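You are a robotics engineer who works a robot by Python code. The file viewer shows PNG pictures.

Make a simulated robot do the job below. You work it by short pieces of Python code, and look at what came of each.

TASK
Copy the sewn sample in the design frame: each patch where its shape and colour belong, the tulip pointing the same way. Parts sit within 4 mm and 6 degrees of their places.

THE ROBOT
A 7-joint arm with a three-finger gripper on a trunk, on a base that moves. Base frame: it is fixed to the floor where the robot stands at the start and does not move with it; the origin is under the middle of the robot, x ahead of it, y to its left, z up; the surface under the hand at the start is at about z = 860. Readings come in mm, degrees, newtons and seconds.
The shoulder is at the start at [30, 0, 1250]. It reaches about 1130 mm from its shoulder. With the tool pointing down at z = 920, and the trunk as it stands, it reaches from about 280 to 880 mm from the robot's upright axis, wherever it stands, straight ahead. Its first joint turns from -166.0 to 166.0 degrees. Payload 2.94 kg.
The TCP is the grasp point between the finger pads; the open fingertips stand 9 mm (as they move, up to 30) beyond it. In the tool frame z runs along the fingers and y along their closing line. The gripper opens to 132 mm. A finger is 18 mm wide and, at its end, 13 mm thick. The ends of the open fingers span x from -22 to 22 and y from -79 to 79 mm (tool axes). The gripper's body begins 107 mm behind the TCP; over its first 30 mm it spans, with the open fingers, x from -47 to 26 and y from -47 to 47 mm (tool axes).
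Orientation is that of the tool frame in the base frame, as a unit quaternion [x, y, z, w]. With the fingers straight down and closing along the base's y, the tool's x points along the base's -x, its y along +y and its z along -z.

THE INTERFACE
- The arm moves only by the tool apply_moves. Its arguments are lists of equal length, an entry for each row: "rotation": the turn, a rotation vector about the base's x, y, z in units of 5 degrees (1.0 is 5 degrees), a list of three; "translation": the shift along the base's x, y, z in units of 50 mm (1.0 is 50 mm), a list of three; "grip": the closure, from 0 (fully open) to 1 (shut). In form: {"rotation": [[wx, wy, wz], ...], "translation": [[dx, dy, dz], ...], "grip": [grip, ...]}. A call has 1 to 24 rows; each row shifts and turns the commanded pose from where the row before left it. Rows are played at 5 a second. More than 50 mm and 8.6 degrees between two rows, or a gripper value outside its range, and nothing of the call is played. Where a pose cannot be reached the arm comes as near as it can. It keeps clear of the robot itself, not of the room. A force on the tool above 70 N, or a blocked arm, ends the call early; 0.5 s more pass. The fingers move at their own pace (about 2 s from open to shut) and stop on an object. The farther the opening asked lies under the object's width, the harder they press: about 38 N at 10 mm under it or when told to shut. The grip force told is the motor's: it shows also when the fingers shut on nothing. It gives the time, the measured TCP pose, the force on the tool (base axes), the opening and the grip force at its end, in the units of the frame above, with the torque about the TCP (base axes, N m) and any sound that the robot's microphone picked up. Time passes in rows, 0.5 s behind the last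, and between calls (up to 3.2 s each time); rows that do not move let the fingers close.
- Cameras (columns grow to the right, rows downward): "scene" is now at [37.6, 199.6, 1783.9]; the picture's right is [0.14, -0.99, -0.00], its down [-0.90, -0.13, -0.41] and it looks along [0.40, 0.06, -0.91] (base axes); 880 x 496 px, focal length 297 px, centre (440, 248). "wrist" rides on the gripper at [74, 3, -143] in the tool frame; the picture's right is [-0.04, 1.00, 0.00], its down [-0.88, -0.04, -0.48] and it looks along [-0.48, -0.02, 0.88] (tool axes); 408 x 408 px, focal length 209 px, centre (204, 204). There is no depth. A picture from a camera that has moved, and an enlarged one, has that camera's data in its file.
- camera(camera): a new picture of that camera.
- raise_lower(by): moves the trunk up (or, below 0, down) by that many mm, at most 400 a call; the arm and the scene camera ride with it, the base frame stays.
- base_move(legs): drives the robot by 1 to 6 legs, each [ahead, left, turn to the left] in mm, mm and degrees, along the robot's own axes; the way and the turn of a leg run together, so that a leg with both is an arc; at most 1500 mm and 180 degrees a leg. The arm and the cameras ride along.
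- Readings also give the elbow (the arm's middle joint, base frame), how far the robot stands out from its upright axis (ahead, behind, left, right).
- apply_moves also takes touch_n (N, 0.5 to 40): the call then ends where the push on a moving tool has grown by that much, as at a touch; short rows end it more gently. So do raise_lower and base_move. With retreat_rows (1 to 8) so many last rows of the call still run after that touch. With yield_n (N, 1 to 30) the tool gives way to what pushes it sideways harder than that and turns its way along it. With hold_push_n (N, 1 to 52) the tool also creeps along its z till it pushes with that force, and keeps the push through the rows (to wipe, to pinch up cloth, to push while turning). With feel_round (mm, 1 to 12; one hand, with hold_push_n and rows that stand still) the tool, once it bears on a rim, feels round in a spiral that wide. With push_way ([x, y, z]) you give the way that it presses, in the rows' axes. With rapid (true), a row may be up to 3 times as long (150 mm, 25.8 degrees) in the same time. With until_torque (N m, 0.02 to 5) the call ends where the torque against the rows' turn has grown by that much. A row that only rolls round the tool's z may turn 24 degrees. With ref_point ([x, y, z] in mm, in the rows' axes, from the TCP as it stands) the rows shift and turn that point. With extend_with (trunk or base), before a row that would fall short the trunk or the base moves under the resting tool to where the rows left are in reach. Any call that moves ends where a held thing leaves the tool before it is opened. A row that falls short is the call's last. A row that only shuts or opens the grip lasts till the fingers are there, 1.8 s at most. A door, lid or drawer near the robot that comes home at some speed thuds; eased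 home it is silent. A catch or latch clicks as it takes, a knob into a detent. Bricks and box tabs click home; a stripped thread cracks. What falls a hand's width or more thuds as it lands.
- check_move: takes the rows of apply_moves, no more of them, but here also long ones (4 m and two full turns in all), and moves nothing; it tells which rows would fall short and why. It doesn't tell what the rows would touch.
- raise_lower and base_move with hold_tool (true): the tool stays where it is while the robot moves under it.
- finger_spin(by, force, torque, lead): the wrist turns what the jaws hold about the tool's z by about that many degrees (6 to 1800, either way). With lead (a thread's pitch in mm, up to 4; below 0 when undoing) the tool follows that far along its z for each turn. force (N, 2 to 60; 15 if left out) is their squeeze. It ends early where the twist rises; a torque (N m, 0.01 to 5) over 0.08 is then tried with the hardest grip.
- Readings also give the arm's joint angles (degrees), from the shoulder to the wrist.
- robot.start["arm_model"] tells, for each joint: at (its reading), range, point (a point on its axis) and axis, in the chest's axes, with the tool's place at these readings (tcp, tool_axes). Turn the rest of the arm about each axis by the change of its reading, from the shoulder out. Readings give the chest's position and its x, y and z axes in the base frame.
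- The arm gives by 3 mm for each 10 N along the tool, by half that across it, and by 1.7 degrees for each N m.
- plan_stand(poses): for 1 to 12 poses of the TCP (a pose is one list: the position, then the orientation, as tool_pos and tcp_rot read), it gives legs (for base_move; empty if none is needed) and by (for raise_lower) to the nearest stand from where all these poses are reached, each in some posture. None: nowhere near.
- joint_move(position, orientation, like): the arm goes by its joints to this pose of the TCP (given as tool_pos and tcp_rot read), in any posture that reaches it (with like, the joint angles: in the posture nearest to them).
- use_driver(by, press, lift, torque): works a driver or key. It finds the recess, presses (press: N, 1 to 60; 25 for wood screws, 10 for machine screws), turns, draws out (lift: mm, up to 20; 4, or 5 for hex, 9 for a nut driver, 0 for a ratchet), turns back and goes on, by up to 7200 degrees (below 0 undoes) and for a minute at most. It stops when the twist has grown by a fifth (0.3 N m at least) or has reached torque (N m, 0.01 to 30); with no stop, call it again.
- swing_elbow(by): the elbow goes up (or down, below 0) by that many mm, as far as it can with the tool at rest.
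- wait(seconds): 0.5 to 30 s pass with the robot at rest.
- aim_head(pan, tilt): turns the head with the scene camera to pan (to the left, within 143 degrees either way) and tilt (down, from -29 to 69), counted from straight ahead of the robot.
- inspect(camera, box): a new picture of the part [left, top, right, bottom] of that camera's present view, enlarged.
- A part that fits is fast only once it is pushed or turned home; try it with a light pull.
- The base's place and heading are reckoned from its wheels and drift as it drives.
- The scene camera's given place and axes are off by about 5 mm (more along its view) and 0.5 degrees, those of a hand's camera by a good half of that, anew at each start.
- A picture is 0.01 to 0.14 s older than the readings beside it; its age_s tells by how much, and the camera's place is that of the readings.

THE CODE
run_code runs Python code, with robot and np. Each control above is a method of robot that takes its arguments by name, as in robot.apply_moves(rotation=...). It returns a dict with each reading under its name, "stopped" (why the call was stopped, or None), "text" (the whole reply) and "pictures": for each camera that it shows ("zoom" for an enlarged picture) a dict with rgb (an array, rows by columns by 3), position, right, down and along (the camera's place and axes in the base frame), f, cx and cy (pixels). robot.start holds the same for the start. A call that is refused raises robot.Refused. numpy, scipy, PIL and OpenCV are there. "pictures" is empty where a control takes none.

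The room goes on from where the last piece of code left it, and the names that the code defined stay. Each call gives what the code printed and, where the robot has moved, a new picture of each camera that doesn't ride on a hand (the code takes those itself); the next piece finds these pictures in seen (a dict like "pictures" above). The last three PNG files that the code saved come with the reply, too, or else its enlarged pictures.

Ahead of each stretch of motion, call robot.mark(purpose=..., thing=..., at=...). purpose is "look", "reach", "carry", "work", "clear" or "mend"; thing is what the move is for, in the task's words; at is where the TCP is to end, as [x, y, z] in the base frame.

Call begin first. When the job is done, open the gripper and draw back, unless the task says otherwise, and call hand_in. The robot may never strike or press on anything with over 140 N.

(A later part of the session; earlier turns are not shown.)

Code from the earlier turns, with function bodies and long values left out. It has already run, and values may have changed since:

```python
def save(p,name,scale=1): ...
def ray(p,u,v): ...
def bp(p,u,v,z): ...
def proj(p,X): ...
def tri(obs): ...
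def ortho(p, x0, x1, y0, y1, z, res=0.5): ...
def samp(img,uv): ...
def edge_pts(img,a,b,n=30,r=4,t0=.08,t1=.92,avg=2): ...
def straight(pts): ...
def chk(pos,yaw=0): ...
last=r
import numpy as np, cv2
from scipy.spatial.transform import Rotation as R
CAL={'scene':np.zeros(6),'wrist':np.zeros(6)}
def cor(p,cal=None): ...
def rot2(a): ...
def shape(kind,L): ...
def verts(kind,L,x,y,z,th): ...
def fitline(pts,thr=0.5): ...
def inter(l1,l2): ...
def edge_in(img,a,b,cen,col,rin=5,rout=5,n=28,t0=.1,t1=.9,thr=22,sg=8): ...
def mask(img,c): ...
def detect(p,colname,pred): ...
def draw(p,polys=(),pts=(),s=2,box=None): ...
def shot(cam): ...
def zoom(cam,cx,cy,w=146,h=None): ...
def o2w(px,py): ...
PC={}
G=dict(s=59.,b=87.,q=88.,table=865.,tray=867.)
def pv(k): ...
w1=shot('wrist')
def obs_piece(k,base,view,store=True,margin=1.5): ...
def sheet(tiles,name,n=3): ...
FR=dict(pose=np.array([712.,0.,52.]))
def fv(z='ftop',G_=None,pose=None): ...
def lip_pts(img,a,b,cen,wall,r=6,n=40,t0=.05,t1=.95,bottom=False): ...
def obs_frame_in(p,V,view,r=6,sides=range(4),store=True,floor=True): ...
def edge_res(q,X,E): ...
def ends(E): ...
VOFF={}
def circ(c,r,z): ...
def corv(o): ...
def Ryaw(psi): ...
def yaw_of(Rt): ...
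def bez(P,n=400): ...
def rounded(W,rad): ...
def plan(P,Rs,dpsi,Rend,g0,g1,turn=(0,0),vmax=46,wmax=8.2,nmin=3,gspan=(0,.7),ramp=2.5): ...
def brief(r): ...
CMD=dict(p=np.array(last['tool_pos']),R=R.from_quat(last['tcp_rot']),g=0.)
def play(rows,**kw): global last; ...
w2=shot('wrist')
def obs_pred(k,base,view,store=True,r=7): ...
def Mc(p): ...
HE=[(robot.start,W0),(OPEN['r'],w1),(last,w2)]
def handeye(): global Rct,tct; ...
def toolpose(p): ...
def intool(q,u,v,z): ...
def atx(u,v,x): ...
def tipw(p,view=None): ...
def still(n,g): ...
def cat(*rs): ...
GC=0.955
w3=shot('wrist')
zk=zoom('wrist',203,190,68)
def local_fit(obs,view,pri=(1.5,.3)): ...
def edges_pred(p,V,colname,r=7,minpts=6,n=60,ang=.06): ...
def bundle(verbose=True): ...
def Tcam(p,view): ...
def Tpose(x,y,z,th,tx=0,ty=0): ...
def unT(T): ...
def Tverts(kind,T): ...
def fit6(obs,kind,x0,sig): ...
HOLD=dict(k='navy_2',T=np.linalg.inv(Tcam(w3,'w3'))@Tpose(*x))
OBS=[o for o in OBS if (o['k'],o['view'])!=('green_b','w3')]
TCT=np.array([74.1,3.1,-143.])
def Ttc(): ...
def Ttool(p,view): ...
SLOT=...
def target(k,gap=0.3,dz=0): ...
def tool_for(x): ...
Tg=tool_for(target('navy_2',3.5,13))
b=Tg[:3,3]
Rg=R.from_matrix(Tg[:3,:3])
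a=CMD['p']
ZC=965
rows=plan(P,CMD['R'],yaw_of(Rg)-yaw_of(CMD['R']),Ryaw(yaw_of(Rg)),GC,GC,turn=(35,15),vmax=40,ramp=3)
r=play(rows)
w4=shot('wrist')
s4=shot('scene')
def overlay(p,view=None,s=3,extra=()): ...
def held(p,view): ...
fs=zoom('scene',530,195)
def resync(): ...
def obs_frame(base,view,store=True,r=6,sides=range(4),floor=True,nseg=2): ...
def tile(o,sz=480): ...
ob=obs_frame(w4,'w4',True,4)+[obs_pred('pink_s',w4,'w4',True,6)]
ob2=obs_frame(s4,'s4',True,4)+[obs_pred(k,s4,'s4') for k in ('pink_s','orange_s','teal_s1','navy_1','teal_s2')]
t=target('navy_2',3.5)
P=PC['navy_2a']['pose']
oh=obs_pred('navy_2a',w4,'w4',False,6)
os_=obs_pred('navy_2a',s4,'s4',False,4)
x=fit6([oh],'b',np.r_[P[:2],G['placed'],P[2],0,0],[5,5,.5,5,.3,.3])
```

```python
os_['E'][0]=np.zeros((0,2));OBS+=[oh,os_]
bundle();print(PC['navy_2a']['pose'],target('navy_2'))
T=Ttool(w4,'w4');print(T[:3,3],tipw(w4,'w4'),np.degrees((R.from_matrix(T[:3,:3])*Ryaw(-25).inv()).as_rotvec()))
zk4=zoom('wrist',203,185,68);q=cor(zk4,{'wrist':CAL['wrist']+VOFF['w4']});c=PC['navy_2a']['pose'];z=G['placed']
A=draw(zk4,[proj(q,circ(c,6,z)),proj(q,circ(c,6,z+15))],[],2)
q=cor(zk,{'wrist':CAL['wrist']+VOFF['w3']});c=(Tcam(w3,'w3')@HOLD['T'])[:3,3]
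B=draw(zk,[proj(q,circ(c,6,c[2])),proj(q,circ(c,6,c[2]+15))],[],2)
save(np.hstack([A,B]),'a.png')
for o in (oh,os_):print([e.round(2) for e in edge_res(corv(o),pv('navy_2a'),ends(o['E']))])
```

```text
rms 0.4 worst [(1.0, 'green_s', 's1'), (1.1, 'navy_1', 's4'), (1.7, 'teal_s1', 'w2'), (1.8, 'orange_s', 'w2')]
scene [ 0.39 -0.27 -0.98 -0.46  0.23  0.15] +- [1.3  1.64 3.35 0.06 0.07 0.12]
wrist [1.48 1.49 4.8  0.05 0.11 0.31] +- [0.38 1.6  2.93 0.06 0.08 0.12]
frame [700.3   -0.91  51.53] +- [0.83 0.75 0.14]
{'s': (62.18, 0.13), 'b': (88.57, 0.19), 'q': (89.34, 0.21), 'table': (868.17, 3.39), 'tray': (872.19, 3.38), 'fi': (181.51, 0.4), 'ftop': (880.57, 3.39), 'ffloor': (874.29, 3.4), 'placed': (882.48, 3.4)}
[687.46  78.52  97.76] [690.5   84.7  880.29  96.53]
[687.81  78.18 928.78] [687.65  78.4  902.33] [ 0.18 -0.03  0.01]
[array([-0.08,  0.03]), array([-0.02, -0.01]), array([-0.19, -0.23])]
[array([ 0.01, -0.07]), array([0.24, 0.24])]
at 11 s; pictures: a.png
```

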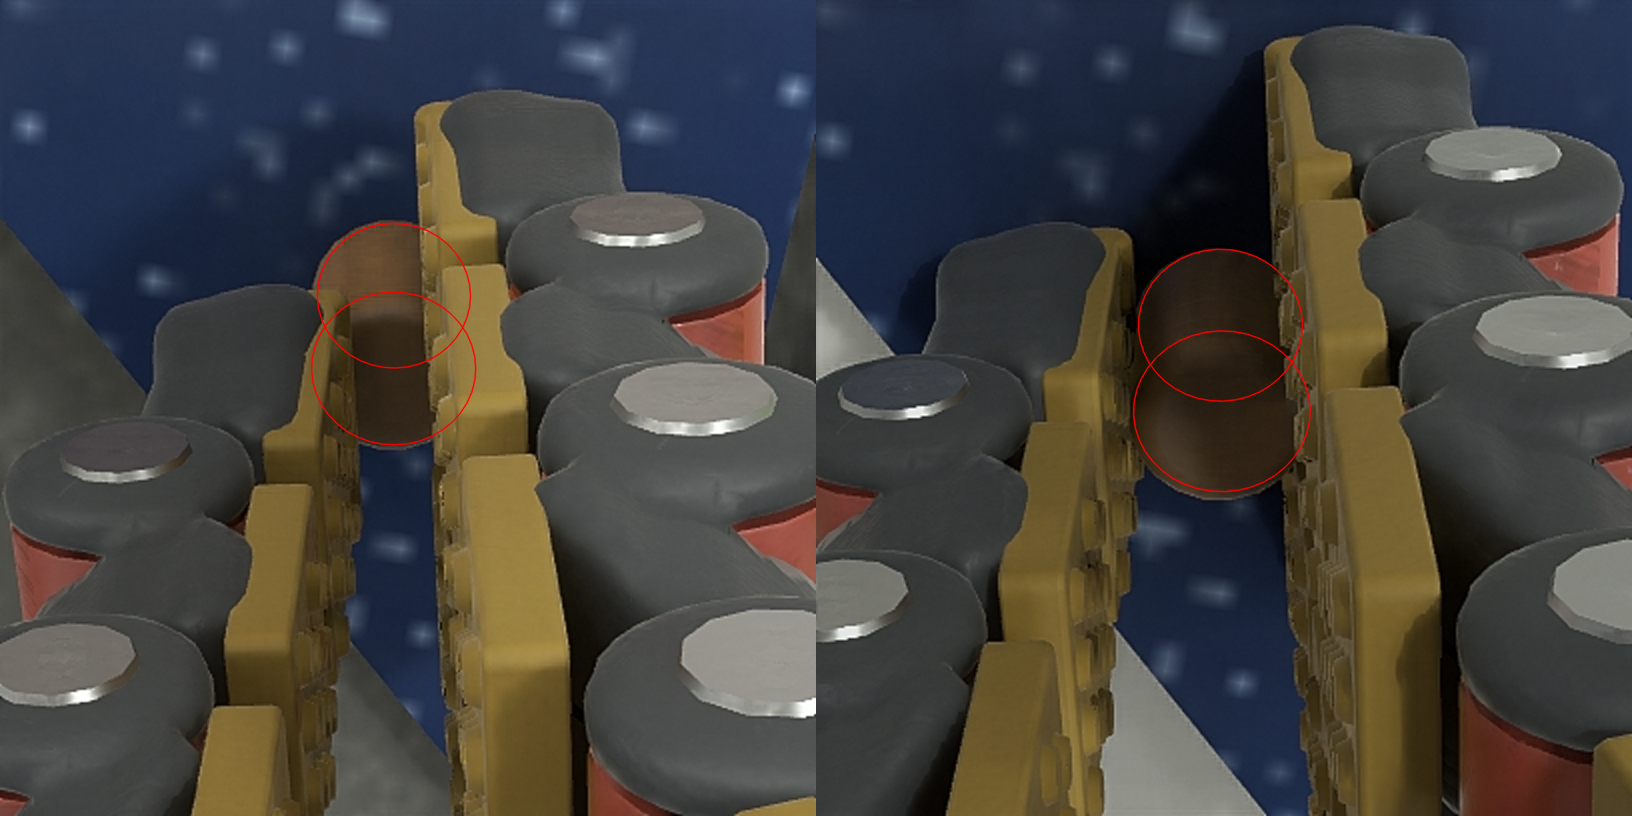

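```python
P=PC['navy_2a']['pose'];x=fit6([oh,os_],'b',np.r_[P[:2],G['placed'],P[2],0,0],[5,5,5,5,3,3])
def bright(im,g=.55): return (255*(im/255.)**g).astype(np.uint8)
T=[]
for X in fv():
    uv=proj(cor(w4),X);p=zoom('wrist',*uv,68);T.append(cv2.resize(bright(p['rgb']),(816,816),interpolation=cv2.INTER_CUBIC))
sheet(T,'a.png',2)
for o in OBS:
    if o['k']=='frame':
        q=corv(o);print(o['view'],[len(e) for e in o['E']],[e.round(2) for e in edge_res(q,fv(),ends(o['E']))],[len(e) for e in o['B']],[e.round(2) for e in edge_res(q,fv('ffloor'),ends(o['B']))])
```

```text
fit [687.25  78.42 882.8   98.09   1.67  -0.68] +- [0.24 0.11 0.43 0.31 1.49 0.83] d [-0.21 -0.11  0.32  0.33  1.67 -0.68] n 10 max 0.5
s1 [40, 40, 34, 40] [array([ 0.06, -0.06]), array([-0.22, -0.03]), array([ 0.02, -0.09]), array([0.09, 0.07])] [0, 0, 39, 40] [array([0.14, 0.03]), array([-0.2 , -0.08])]
w1 [40, 40, 40, 40] [array([0.28, 0.27]), array([-0.06,  0.19]), array([-0.16, -0.16]), array([-0.01, -0.02])] [0, 0, 40, 40] [array([-0.07, -0.01]), array([0.11, 0.11])]
w4 [17, 0, 0, 0] [array([ 0.07, -0.24])] [0, 0, 0, 0] []
w4 [22, 0, 0, 0] [array([-0.27, -0.29])] [0, 0, 0, 0] []
w4 [0, 25, 0, 0] [array([0.33, 0.11])] [0, 26, 0, 0] [array([-0.09, -0.26])]
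w4 [0, 20, 0, 0] [array([ 0.05, -0.08])] [0, 20, 0, 0] [array([-0.3 , -0.37])]
w4 [0, 0, 0, 0] [] [0, 0, 20, 0] [array([0.08, 0.1 ])]
w4 [0, 0, 0, 0] [] [0, 0, 13, 0] [array([0.27, 0.38])]
w4 [0, 0, 0, 0] [] [0, 0, 0, 0] []
w4 [0, 0, 0, 10] [array([0.07, 0.23])] [0, 0, 0, 0] []
s4 [26, 40, 33, 12] [array([ 0.2 , -0.04]), array([0.03, 0.23]), array([ 0.  , -0.02]), array([0.04, 0.02])] [0, 0, 34, 12] [array([0.13, 0.1 ]), array([-0.33, -0.19])]
at 11 s; pictures: a.png
```

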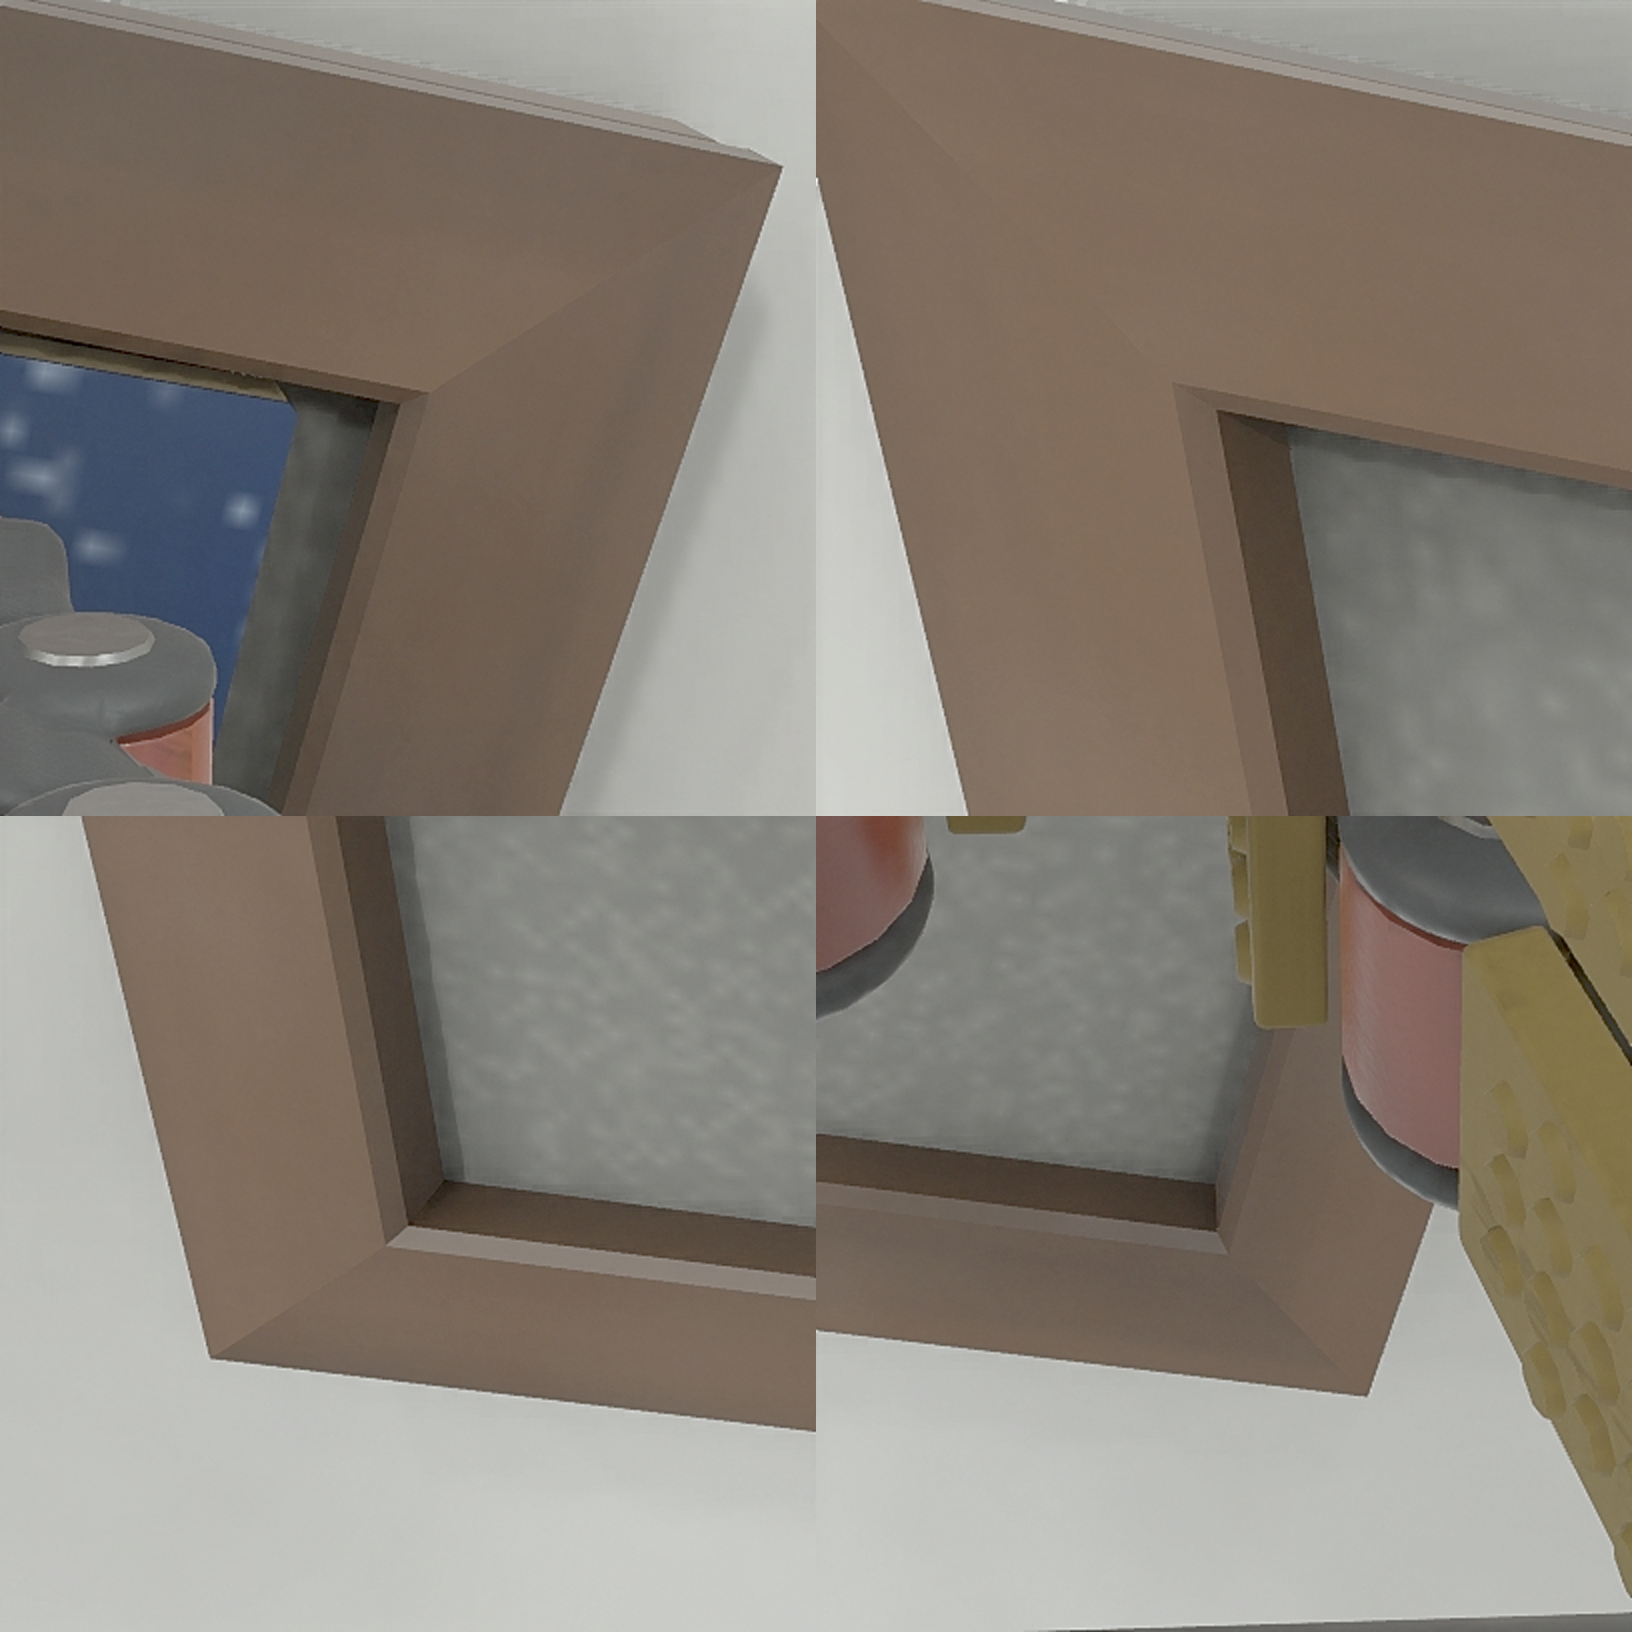

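```python
GO=0.8
goal=np.r_[PC['navy_2a']['pose'][:2],882.0+1.0]-Ttool(w4,'w4')[:3,1]*0.6
d=goal-tipw(w4,'w4');print(d)
a=CMD['p'];b=a+d
robot.mark(purpose='mend',thing='large navy patch that slipped into the frame',at=b.round(1).tolist())
r=play(cat(still(1,GO),plan(bez([a,b]),CMD['R'],0,CMD['R'],GO,GO,vmax=5,ramp=1.5)),touch_n=2.5)
if r['stopped']:resync()
def look_frame(view,extra=('pink_s',),store=True,show=None):
    w=shot('wrist');HE.append((last,w))
    ob=obs_frame(w,view,False,9)+[obs_pred(k,w,view,False,12) for k in extra];local_fit(ob,view)
    ob=obs_frame(w,view,store,4)+[obs_pred(k,w,view,store,6) for k in extra];local_fit(ob,view)
    if show:sheet([tile(o) for o in ob],show,4)
    T=Ttool(w,view);print('tool',T[:3,3],'minus cmd',T[:3,3]-CMD['p'],np.degrees((R.from_matrix(T[:3,:3])*CMD['R'].inv()).as_rotvec()))
    return w
w5=look_frame('w5');print('tip-goal',tipw(w5,'w5')-goal)
oh=obs_pred('navy_2a',w5,'w5',False,6)
P=PC['navy_2a']['pose'];x=fit6([oh],'b',np.r_[P[:2],G['placed'],P[2],0,0],[5,5,3,5,.3,.3])
save(np.hstack([tile(oh,816),cv2.resize(bright(zoom('wrist',203,190,68)['rgb']),(816,816))]),'a.png')
```

```text
[ -0.44  -0.42 -19.33]
t 13.5 pos [688.5, 78.3, 912.2] rot [0.216, 0.976, 0.001, -0.001] yaw -24.96 F [0.4, -0.7, -0.5] w 25.9 gf 0.0 stopped stopped in row 7: the force on the tool changed by as much as was asked; the commanded pose now lies on the row's line, as far along as the tool got
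   meas-cmd [1.24 0.82 2.63] [ 0. -0.  0.]
w5 off [-0.25 -0.76  1.09 -0.04 -0.09 -0.04] +- [0.46 0.31 0.24 0.07 0.12 0.08] n 26 max 7.3
w5 off [-0.59 -0.5   0.94  0.02  0.02 -0.03] +- [0.44 0.3  0.23 0.07 0.11 0.07] n 26 max 1.9
tool [688.28  77.78 911.83] minus cmd [-0.22 -0.52 -0.37] [-0.13 -0.08 -0.02]
tip-goal [ 0.9  -0.06  2.38]
fit [687.33  78.31 881.99  97.71   0.02   0.04] +- [0.14 0.08 0.31 0.09 0.3  0.22] d [-0.13 -0.22 -0.49 -0.04  0.02  0.04] n 6 max 0.2
at 14 s; pictures: scene, a.png
```

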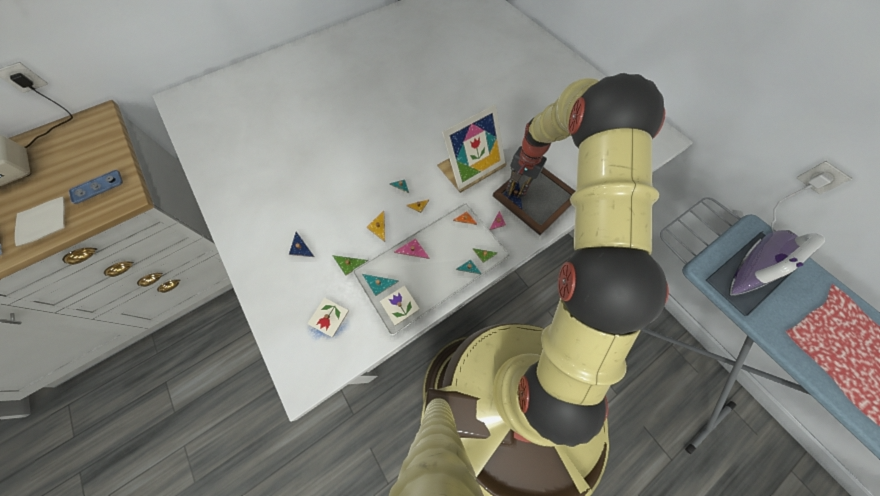

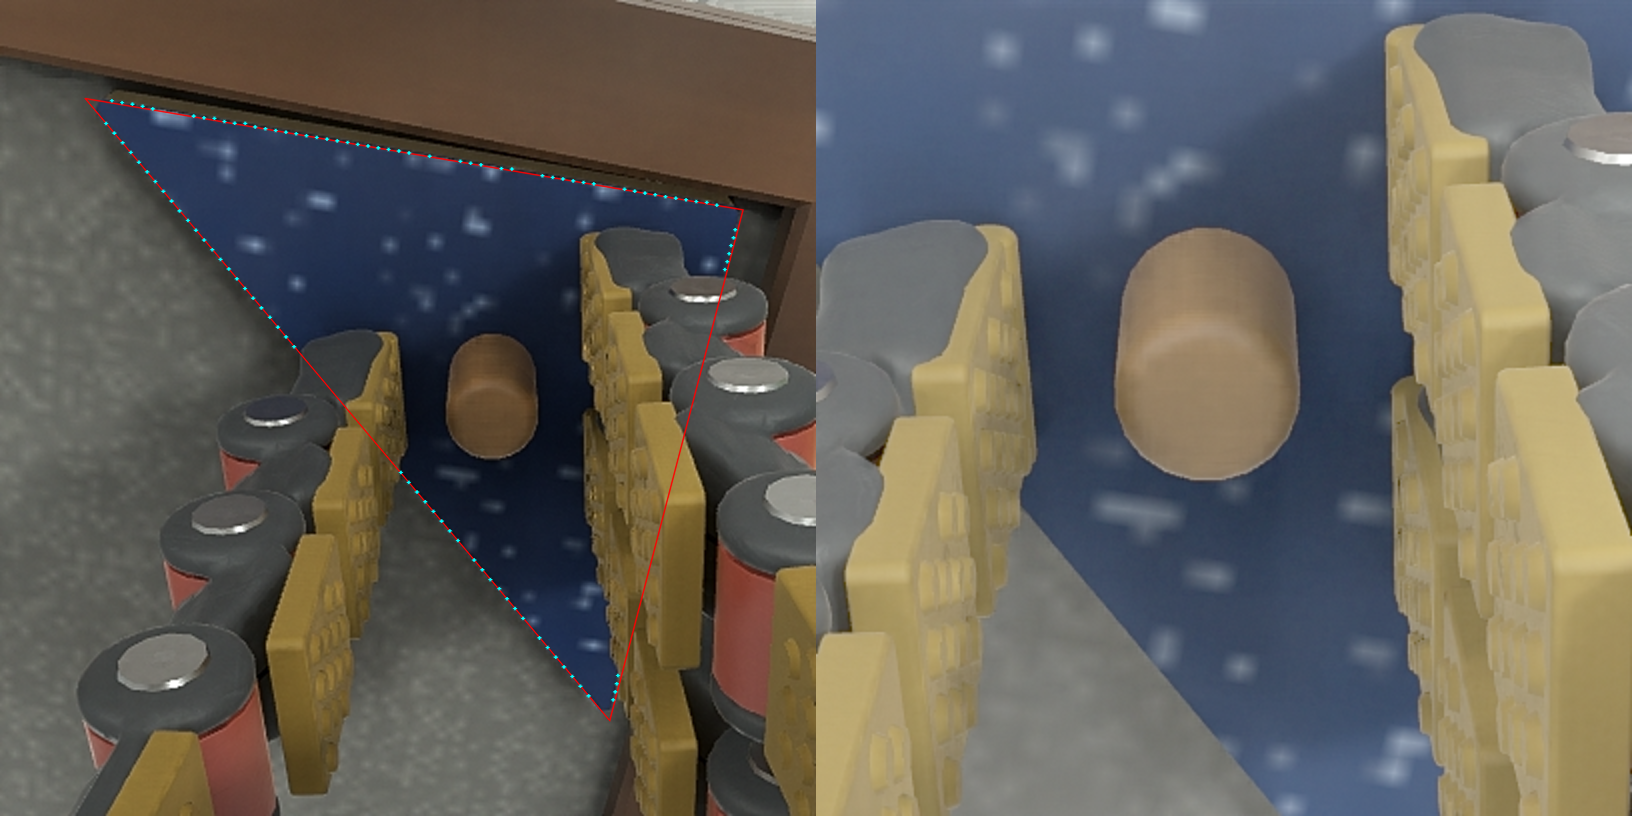

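```python
r=play(still(1,GC))
w6=look_frame('w6',store=False)
def obs_held(w,view,r=8):
    k=HOLD['k'];X=held(w,view);cal={'wrist':CAL['wrist']+VOFF.get(view,0)};uv=proj(cor(w,cal),X)
    p=zoom('wrist',*(uv.min(0)+uv.max(0))/2,max(68,1.15*np.ptp(uv,axis=0).max()));V=proj(cor(p,cal),X)
    return dict(p=p,k=k,V=V,E=edges_pred(p,V,PC[k]['col'],r),view=view)
def fit_held(w,view,sig=(2,2,2,3,.7,.7),r=10):
    kind=PC[HOLD['k']]['kind'];x0=unT(Tcam(w,view)@HOLD['T'])
    for rr in (r,5):
        o=obs_held(w,view,rr);x=fit6([o],kind,x0,sig);HOLD['T']=np.linalg.inv(Tcam(w,view))@Tpose(*x)
    Tt=Ttc()@HOLD['T'];print([len(e) for e in o['E']],'in tool',Tt[:3,3],'tilt',np.degrees(Tt[:2,2]),'yaw %.2f'%np.degrees(np.arctan2(Tt[1,0],Tt[0,0])));return x,o
HOLD=dict(k='navy_2',T=np.linalg.inv(Tcam(w6,'w6'))@Tpose(*x))
x6,o6=fit_held(w6,'w6');k6=zoom('wrist',203,190,68)
def shift(dp,dpsi,n,g=None):
    g=CMD['g'] if g is None else g
    k=np.arange(n)+.5;v=np.minimum(k,n-k).clip(0,1.5);v/=v.sum()
    return dict(rotation=[[0,0,dpsi*a/5] for a in v],translation=[(np.array(dp)*a/50).tolist() for a in v],grip=[g]*n)
def target(k,gap=0.3,dz=0):
    kind=PC[k]['kind'];a=FR['pose'][2]+SLOT[k]
    rad={'b':(G['fi']/2-gap-G['b']/3)*np.sqrt(2),'s':G['fi']/2-gap-G['s']/np.sqrt(2)*2/3,'q':0}[kind]
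    return np.r_[FR['pose'][:2]+rot2(a)@[rad,0],G['placed']+dz,a]
wrap=lambda a:(a+180)%360-180
t=target('navy_2',1.3);dp=np.r_[t[:2]-x6[:2],2.5];dpsi=wrap(t[3]-x6[3]);print(dp,dpsi)
robot.mark(purpose='mend',thing='large navy patch, into the top-left corner',at=(CMD['p']+dp).round(1).tolist())
r=play(shift(dp,dpsi,5))
w7=look_frame('w7',store=False);x7,o7=fit_held(w7,'w7');k7=zoom('wrist',203,190,68)
sheet([tile(o6,700),tile(o7,700)]+[cv2.resize(bright(k['rgb']),(700,700)) for k in (k6,k7)],'a.png',2)
```

```text
t 14.4 pos [688.1, 76.4, 910.7] rot [0.215, 0.977, 0.001, 0.0] yaw -24.82 F [0.0, 0.2, -0.1] w 10.7 gf 13.0 stopped None
   meas-cmd [-0.4 -1.9 -1.5] [-0.02 -0.11  0.14]
w6 off [ 0.44 -0.37 -0.49 -0.1  -0.16 -0.01] +- [0.39 0.3  0.22 0.07 0.1  0.06] n 28 max 7.7
w6 off [ 0.41 -0.13 -0.62 -0.06 -0.13 -0.01] +- [0.44 0.3  0.22 0.07 0.11 0.07] n 26 max 0.3
tool [687.56  77.36 912.15] minus cmd [-0.94 -0.94 -0.05] [-0.17 -0.04 -0.03]
fit [687.97  77.97 882.47  98.31   0.01   0.08] +- [0.16 0.09 0.31 0.2  0.65 0.55] d [ 0.64 -0.34  0.48  0.59 -0.02  0.04] n 6 max 0.1
fit [687.95  77.99 882.51  98.32   0.03   0.1 ] +- [0.16 0.09 0.31 0.2  0.65 0.55] d [ 0.62 -0.32  0.52  0.61  0.01  0.06] n 6 max 0.1
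[35, 36, 16] in tool [-0.1   0.77 29.65] tilt [-0.08 -0.04] yaw 56.69
[2.71 5.3  2.5 ] -1.792629323831619
t 15.8 pos [691.3, 83.8, 913.8] rot [0.233, 0.973, 0.002, 0.0] yaw -26.93 F [-0.8, -0.4, -0.3] w 10.7 gf 13.0 stopped None
   meas-cmd [ 0.09  0.2  -0.9 ] [ 0.08 -0.14 -0.18]
w7 off [ 0.5  -2.1  -0.52 -0.27 -0.03 -0.07] +- [0.43 0.44 0.25 0.09 0.11 0.08] n 26 max 6.8
w7 off [ 0.54 -1.71 -0.64 -0.2  -0.01 -0.08] +- [0.43 0.41 0.25 0.08 0.11 0.08] n 24 max 4.5
tool [689.77  83.56 913.56] minus cmd [-1.44 -0.05 -1.14] [-0.19 -0.16 -0.13]
fit [690.53  84.2  883.79  96.3   -0.14  -0.26] +- [0.16 0.09 0.31 0.21 0.66 0.57] d [ 0.28  0.04 -0.13 -0.13 -0.15 -0.23] n 6 max 0.3
fit [690.47  84.21 883.85  96.28  -0.1   -0.2 ] +- [0.16 0.09 0.31 0.21 0.65 0.56] d [ 0.21  0.04 -0.07 -0.14 -0.11 -0.17] n 6 max 0.2
[51, 36, 17] in tool [-0.27  0.9  29.72] tilt [ 0.12 -0.02] yaw 56.83
at 16 s; pictures: scene, a.png
```

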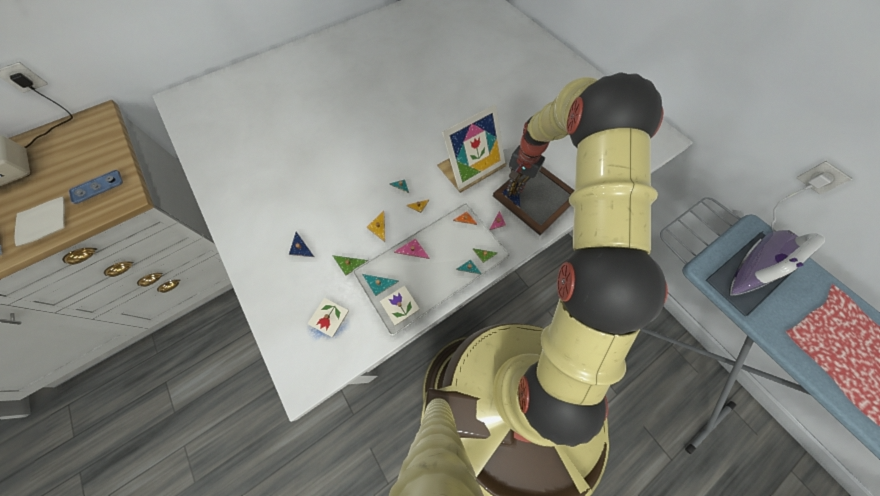

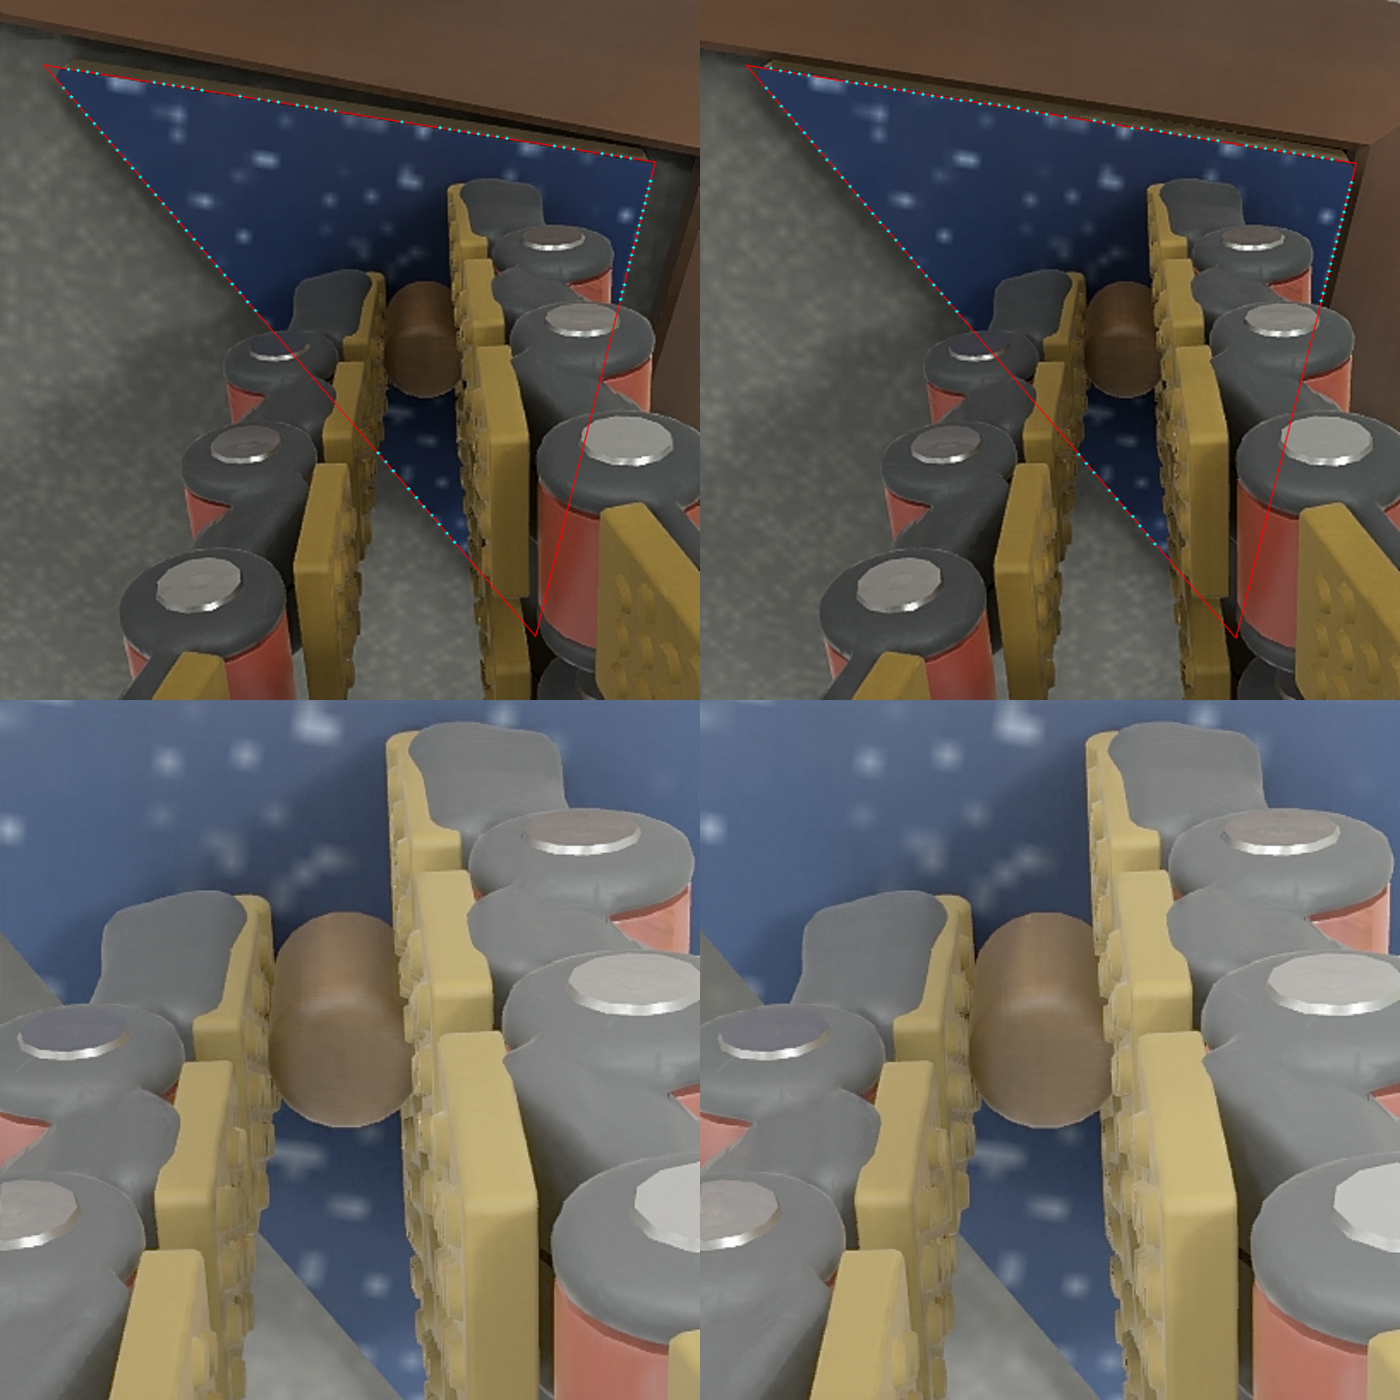

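```python
def prune(obs,lim=3.):
    n=0
    for o in obs:
        q=corv(o)
        for key,X in ((('E',fv()),('B',fv('ffloor'))) if o['k']=='frame' else (('E',pv(o['k'])),)):
            sg=np.hypot(.25,(.25 if o['k']=='frame' else .1)/(((X.mean(0)-q['position'])@q['along'])/q['f']))
            for i,e in enumerate(o[key]):
                if len(e)<5:continue
                E=[np.zeros((0,2))]*len(X);E[i]=e
                if np.abs(edge_res(q,X,ends(E))[0]).max()>lim*sg:o[key]=list(o[key]);o[key][i]=np.zeros((0,2));n+=1
    return n
def look_frame(view,extra=('pink_s',),store=True,show=None):
    global lastob
    w=shot('wrist');HE.append((last,w))
    ob=obs_frame(w,view,False,9)+[obs_pred(k,w,view,False,12) for k in extra];local_fit(ob,view)
    if prune(ob):local_fit(ob,view)
    ob=obs_frame(w,view,store,4)+[obs_pred(k,w,view,store,5) for k in extra];local_fit(ob,view)
    if prune(ob,2.):local_fit(ob,view)
    if show:sheet([tile(o) for o in ob],show,4)
    lastob=ob
    T=Ttool(w,view);print('tool',T[:3,3],'minus cmd',T[:3,3]-CMD['p'],np.degrees((R.from_matrix(T[:3,:3])*CMD['R'].inv()).as_rotvec()))
    return w
def inframe(X): return (np.asarray(X)[...,:2]-FR['pose'][:2])@rot2(FR['pose'][2])
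def gaps(kind,x,others=()):
    U=inframe(Tverts(kind,Tpose(*x)));h=G['fi']/2
    print(' verts (up,left):',U.round(2).tolist(),'half',round(h,2))
    for k in others:
        O=inframe(pv(k));best=None
        for A,B in ((O,U),(U,O)):
            for i in range(len(A)):
                d=A[(i+1)%len(A)]-A[i];n=np.array([d[1],-d[0]])/np.linalg.norm(d);s=np.sort((B-A[i])@n)
                if best is None or s[0]>best[0]:best=s[:2]
        if best[0]<12:print('  gap to',k,best)
w7=look_frame('w7',show='a.png');x7,o7=fit_held(w7,'w7');gaps('b',x7);print(target('navy_2'))
uv=proj(cor(w7),fv()[0]);save(bright(zoom('wrist',uv[0]-20,uv[1],68)['rgb']),'b.png',2.5)
```

```text
w7 off [ 0.54 -2.28 -0.49 -0.3  -0.04 -0.1 ] +- [0.42 0.46 0.25 0.09 0.11 0.07] n 28 max 6.5
w7 off [ 0.23 -0.94 -0.79 -0.07  0.07  0.01] +- [0.39 0.38 0.23 0.08 0.1  0.07] n 24 max 0.4
w7 off [ 0.25 -0.95 -0.79 -0.07  0.06  0.01] +- [0.43 0.39 0.24 0.08 0.1  0.08] n 22 max 0.4
tool [689.98  83.34 913.9 ] minus cmd [-1.23 -0.26 -0.8 ] [-0.04 -0.1  -0.17]
fit [690.65  84.08 884.19  96.25  -0.02  -0.23] +- [0.16 0.09 0.31 0.2  0.65 0.56] d [ 0.01  0.    0.01  0.01 -0.08 -0.09] n 6 max 0.1
fit [690.68  84.08 884.15  96.25  -0.01  -0.23] +- [0.16 0.09 0.31 0.2  0.65 0.56] d [ 0.03 -0.   -0.03  0.01 -0.08 -0.09] n 6 max 0.1
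[51, 36, 17] in tool [-0.3   0.92 29.75] tilt [0.24 0.01] yaw 56.82
 verts (up,left): [[90.22, 89.79], [1.65, 90.21], [89.79, 1.22]] half 90.75
[690.5   84.7  882.48  96.53]
at 16 s; pictures: a.png, b.png
```

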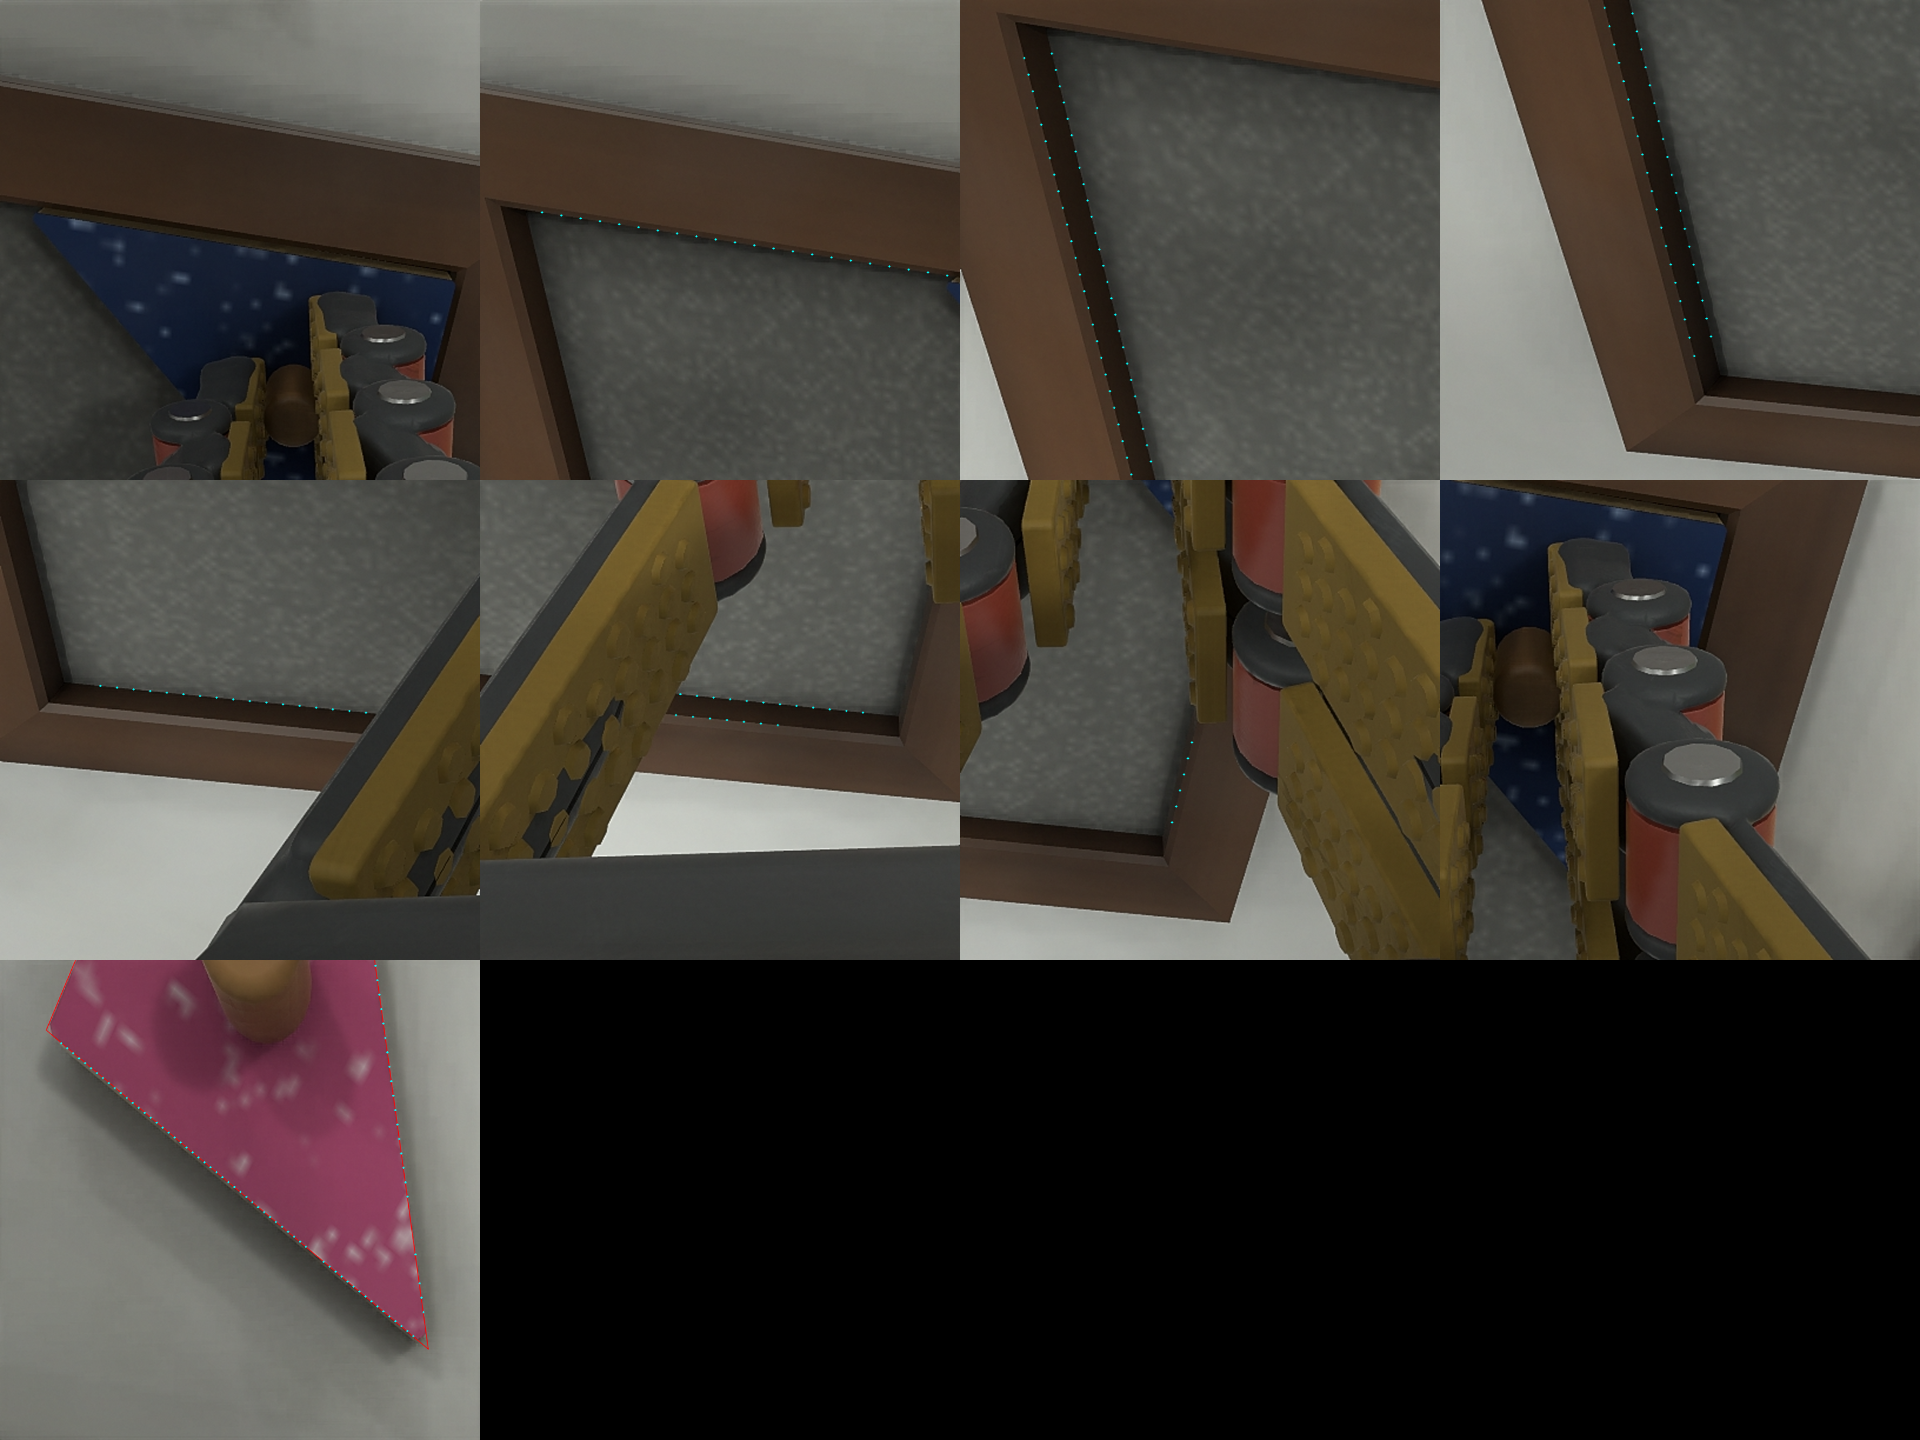

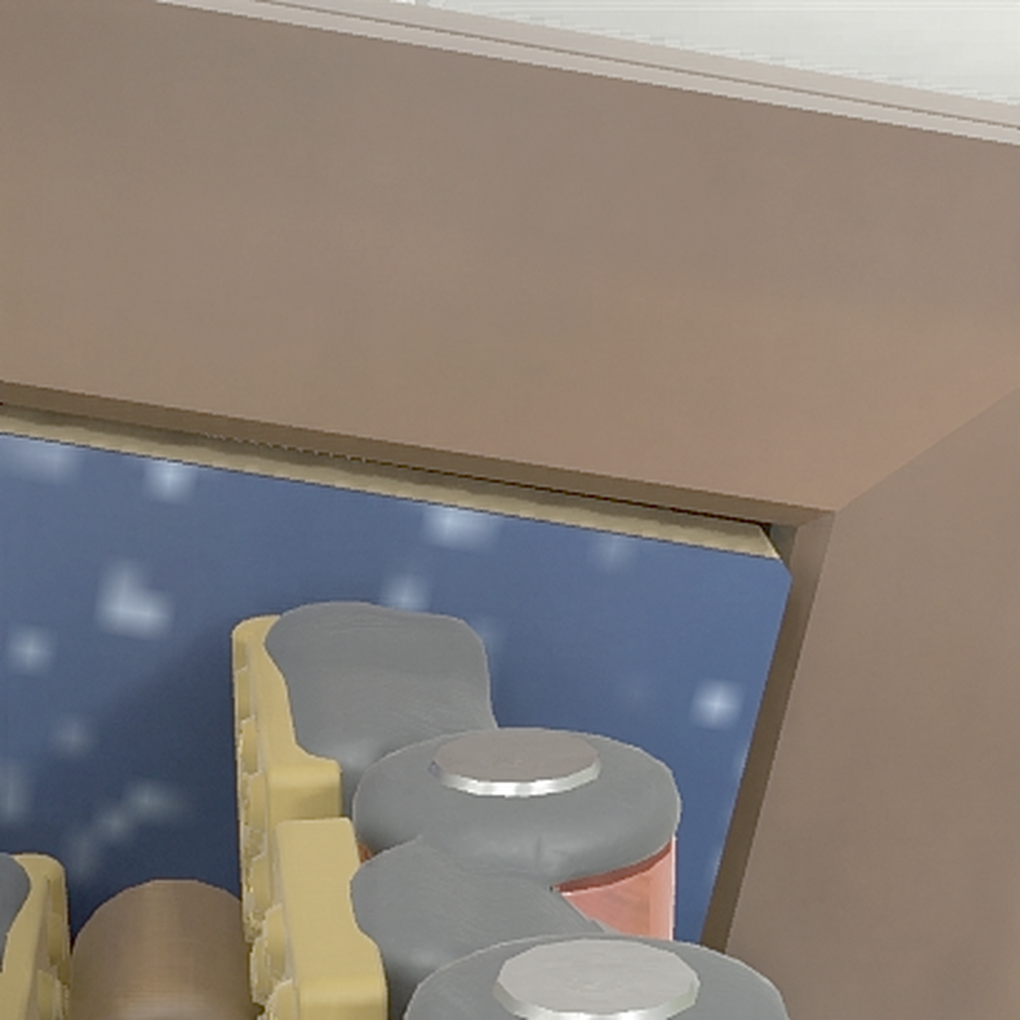

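```python
t=target('navy_2',0.3);dp=np.r_[t[:2]-x7[:2],-4.5]
robot.mark(purpose='carry',thing='large navy patch, top-left corner',at=(CMD['p']+np.r_[dp[:2],-2]).round(1).tolist())
r=play(shift(dp,0.2,3),touch_n=3)
w8=look_frame('w8');x8,o8=fit_held(w8,'w8');gaps('b',x8)
save(tile(o8,816),'a.png')
```

```text
t 17.1 pos [690.5, 85.3, 911.8] rot [0.233, 0.973, 0.001, 0.0] yaw -26.93 F [0.5, -0.5, -0.2] w 10.7 gf 12.6 stopped stopped in row 3: the force on the tool changed by as much as was asked; the commanded pose now lies on the row's line, as far along as the tool got
   meas-cmd [-0.53  1.08  1.6 ] [-0.03 -0.11 -0.38]
w8 off [ 0.73 -0.73 -0.37 -0.22 -0.13 -0.17] +- [0.39 0.41 0.24 0.08 0.1  0.07] n 28 max 6.7
w8 off [ 0.52  0.43 -0.62 -0.03 -0.05 -0.07] +- [0.37 0.37 0.23 0.08 0.09 0.07] n 24 max 0.3
w8 off [ 0.8  -0.25 -0.5  -0.14 -0.12 -0.17] +- [0.42 0.38 0.25 0.08 0.11 0.08] n 24 max 2.6
w8 off [ 0.51  0.41 -0.63 -0.03 -0.05 -0.07] +- [0.42 0.39 0.24 0.08 0.1  0.08] n 22 max 0.3
tool [690.21  83.84 912.11] minus cmd [-0.83 -0.38  1.91] [-0.04 -0.1  -0.38]
fit [691.03  84.43 882.17  96.27   0.08  -0.12] +- [0.16 0.09 0.31 0.2  0.65 0.56] d [ 0.13 -0.14 -0.19  0.02  0.1   0.11] n 6 max 0.2
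fit [691.03  84.44 882.17  96.27   0.07  -0.14] +- [0.16 0.09 0.31 0.2  0.65 0.56] d [ 0.13 -0.14 -0.19  0.02  0.09  0.09] n 6 max 0.2
[51, 36, 17] in tool [-0.48  0.85 29.94] tilt [ 0.12 -0.03] yaw 56.80
 verts (up,left): [[90.71, 89.74], [2.14, 90.14], [90.31, 1.17]] half 90.75
at 17 s; pictures: scene, a.png
```

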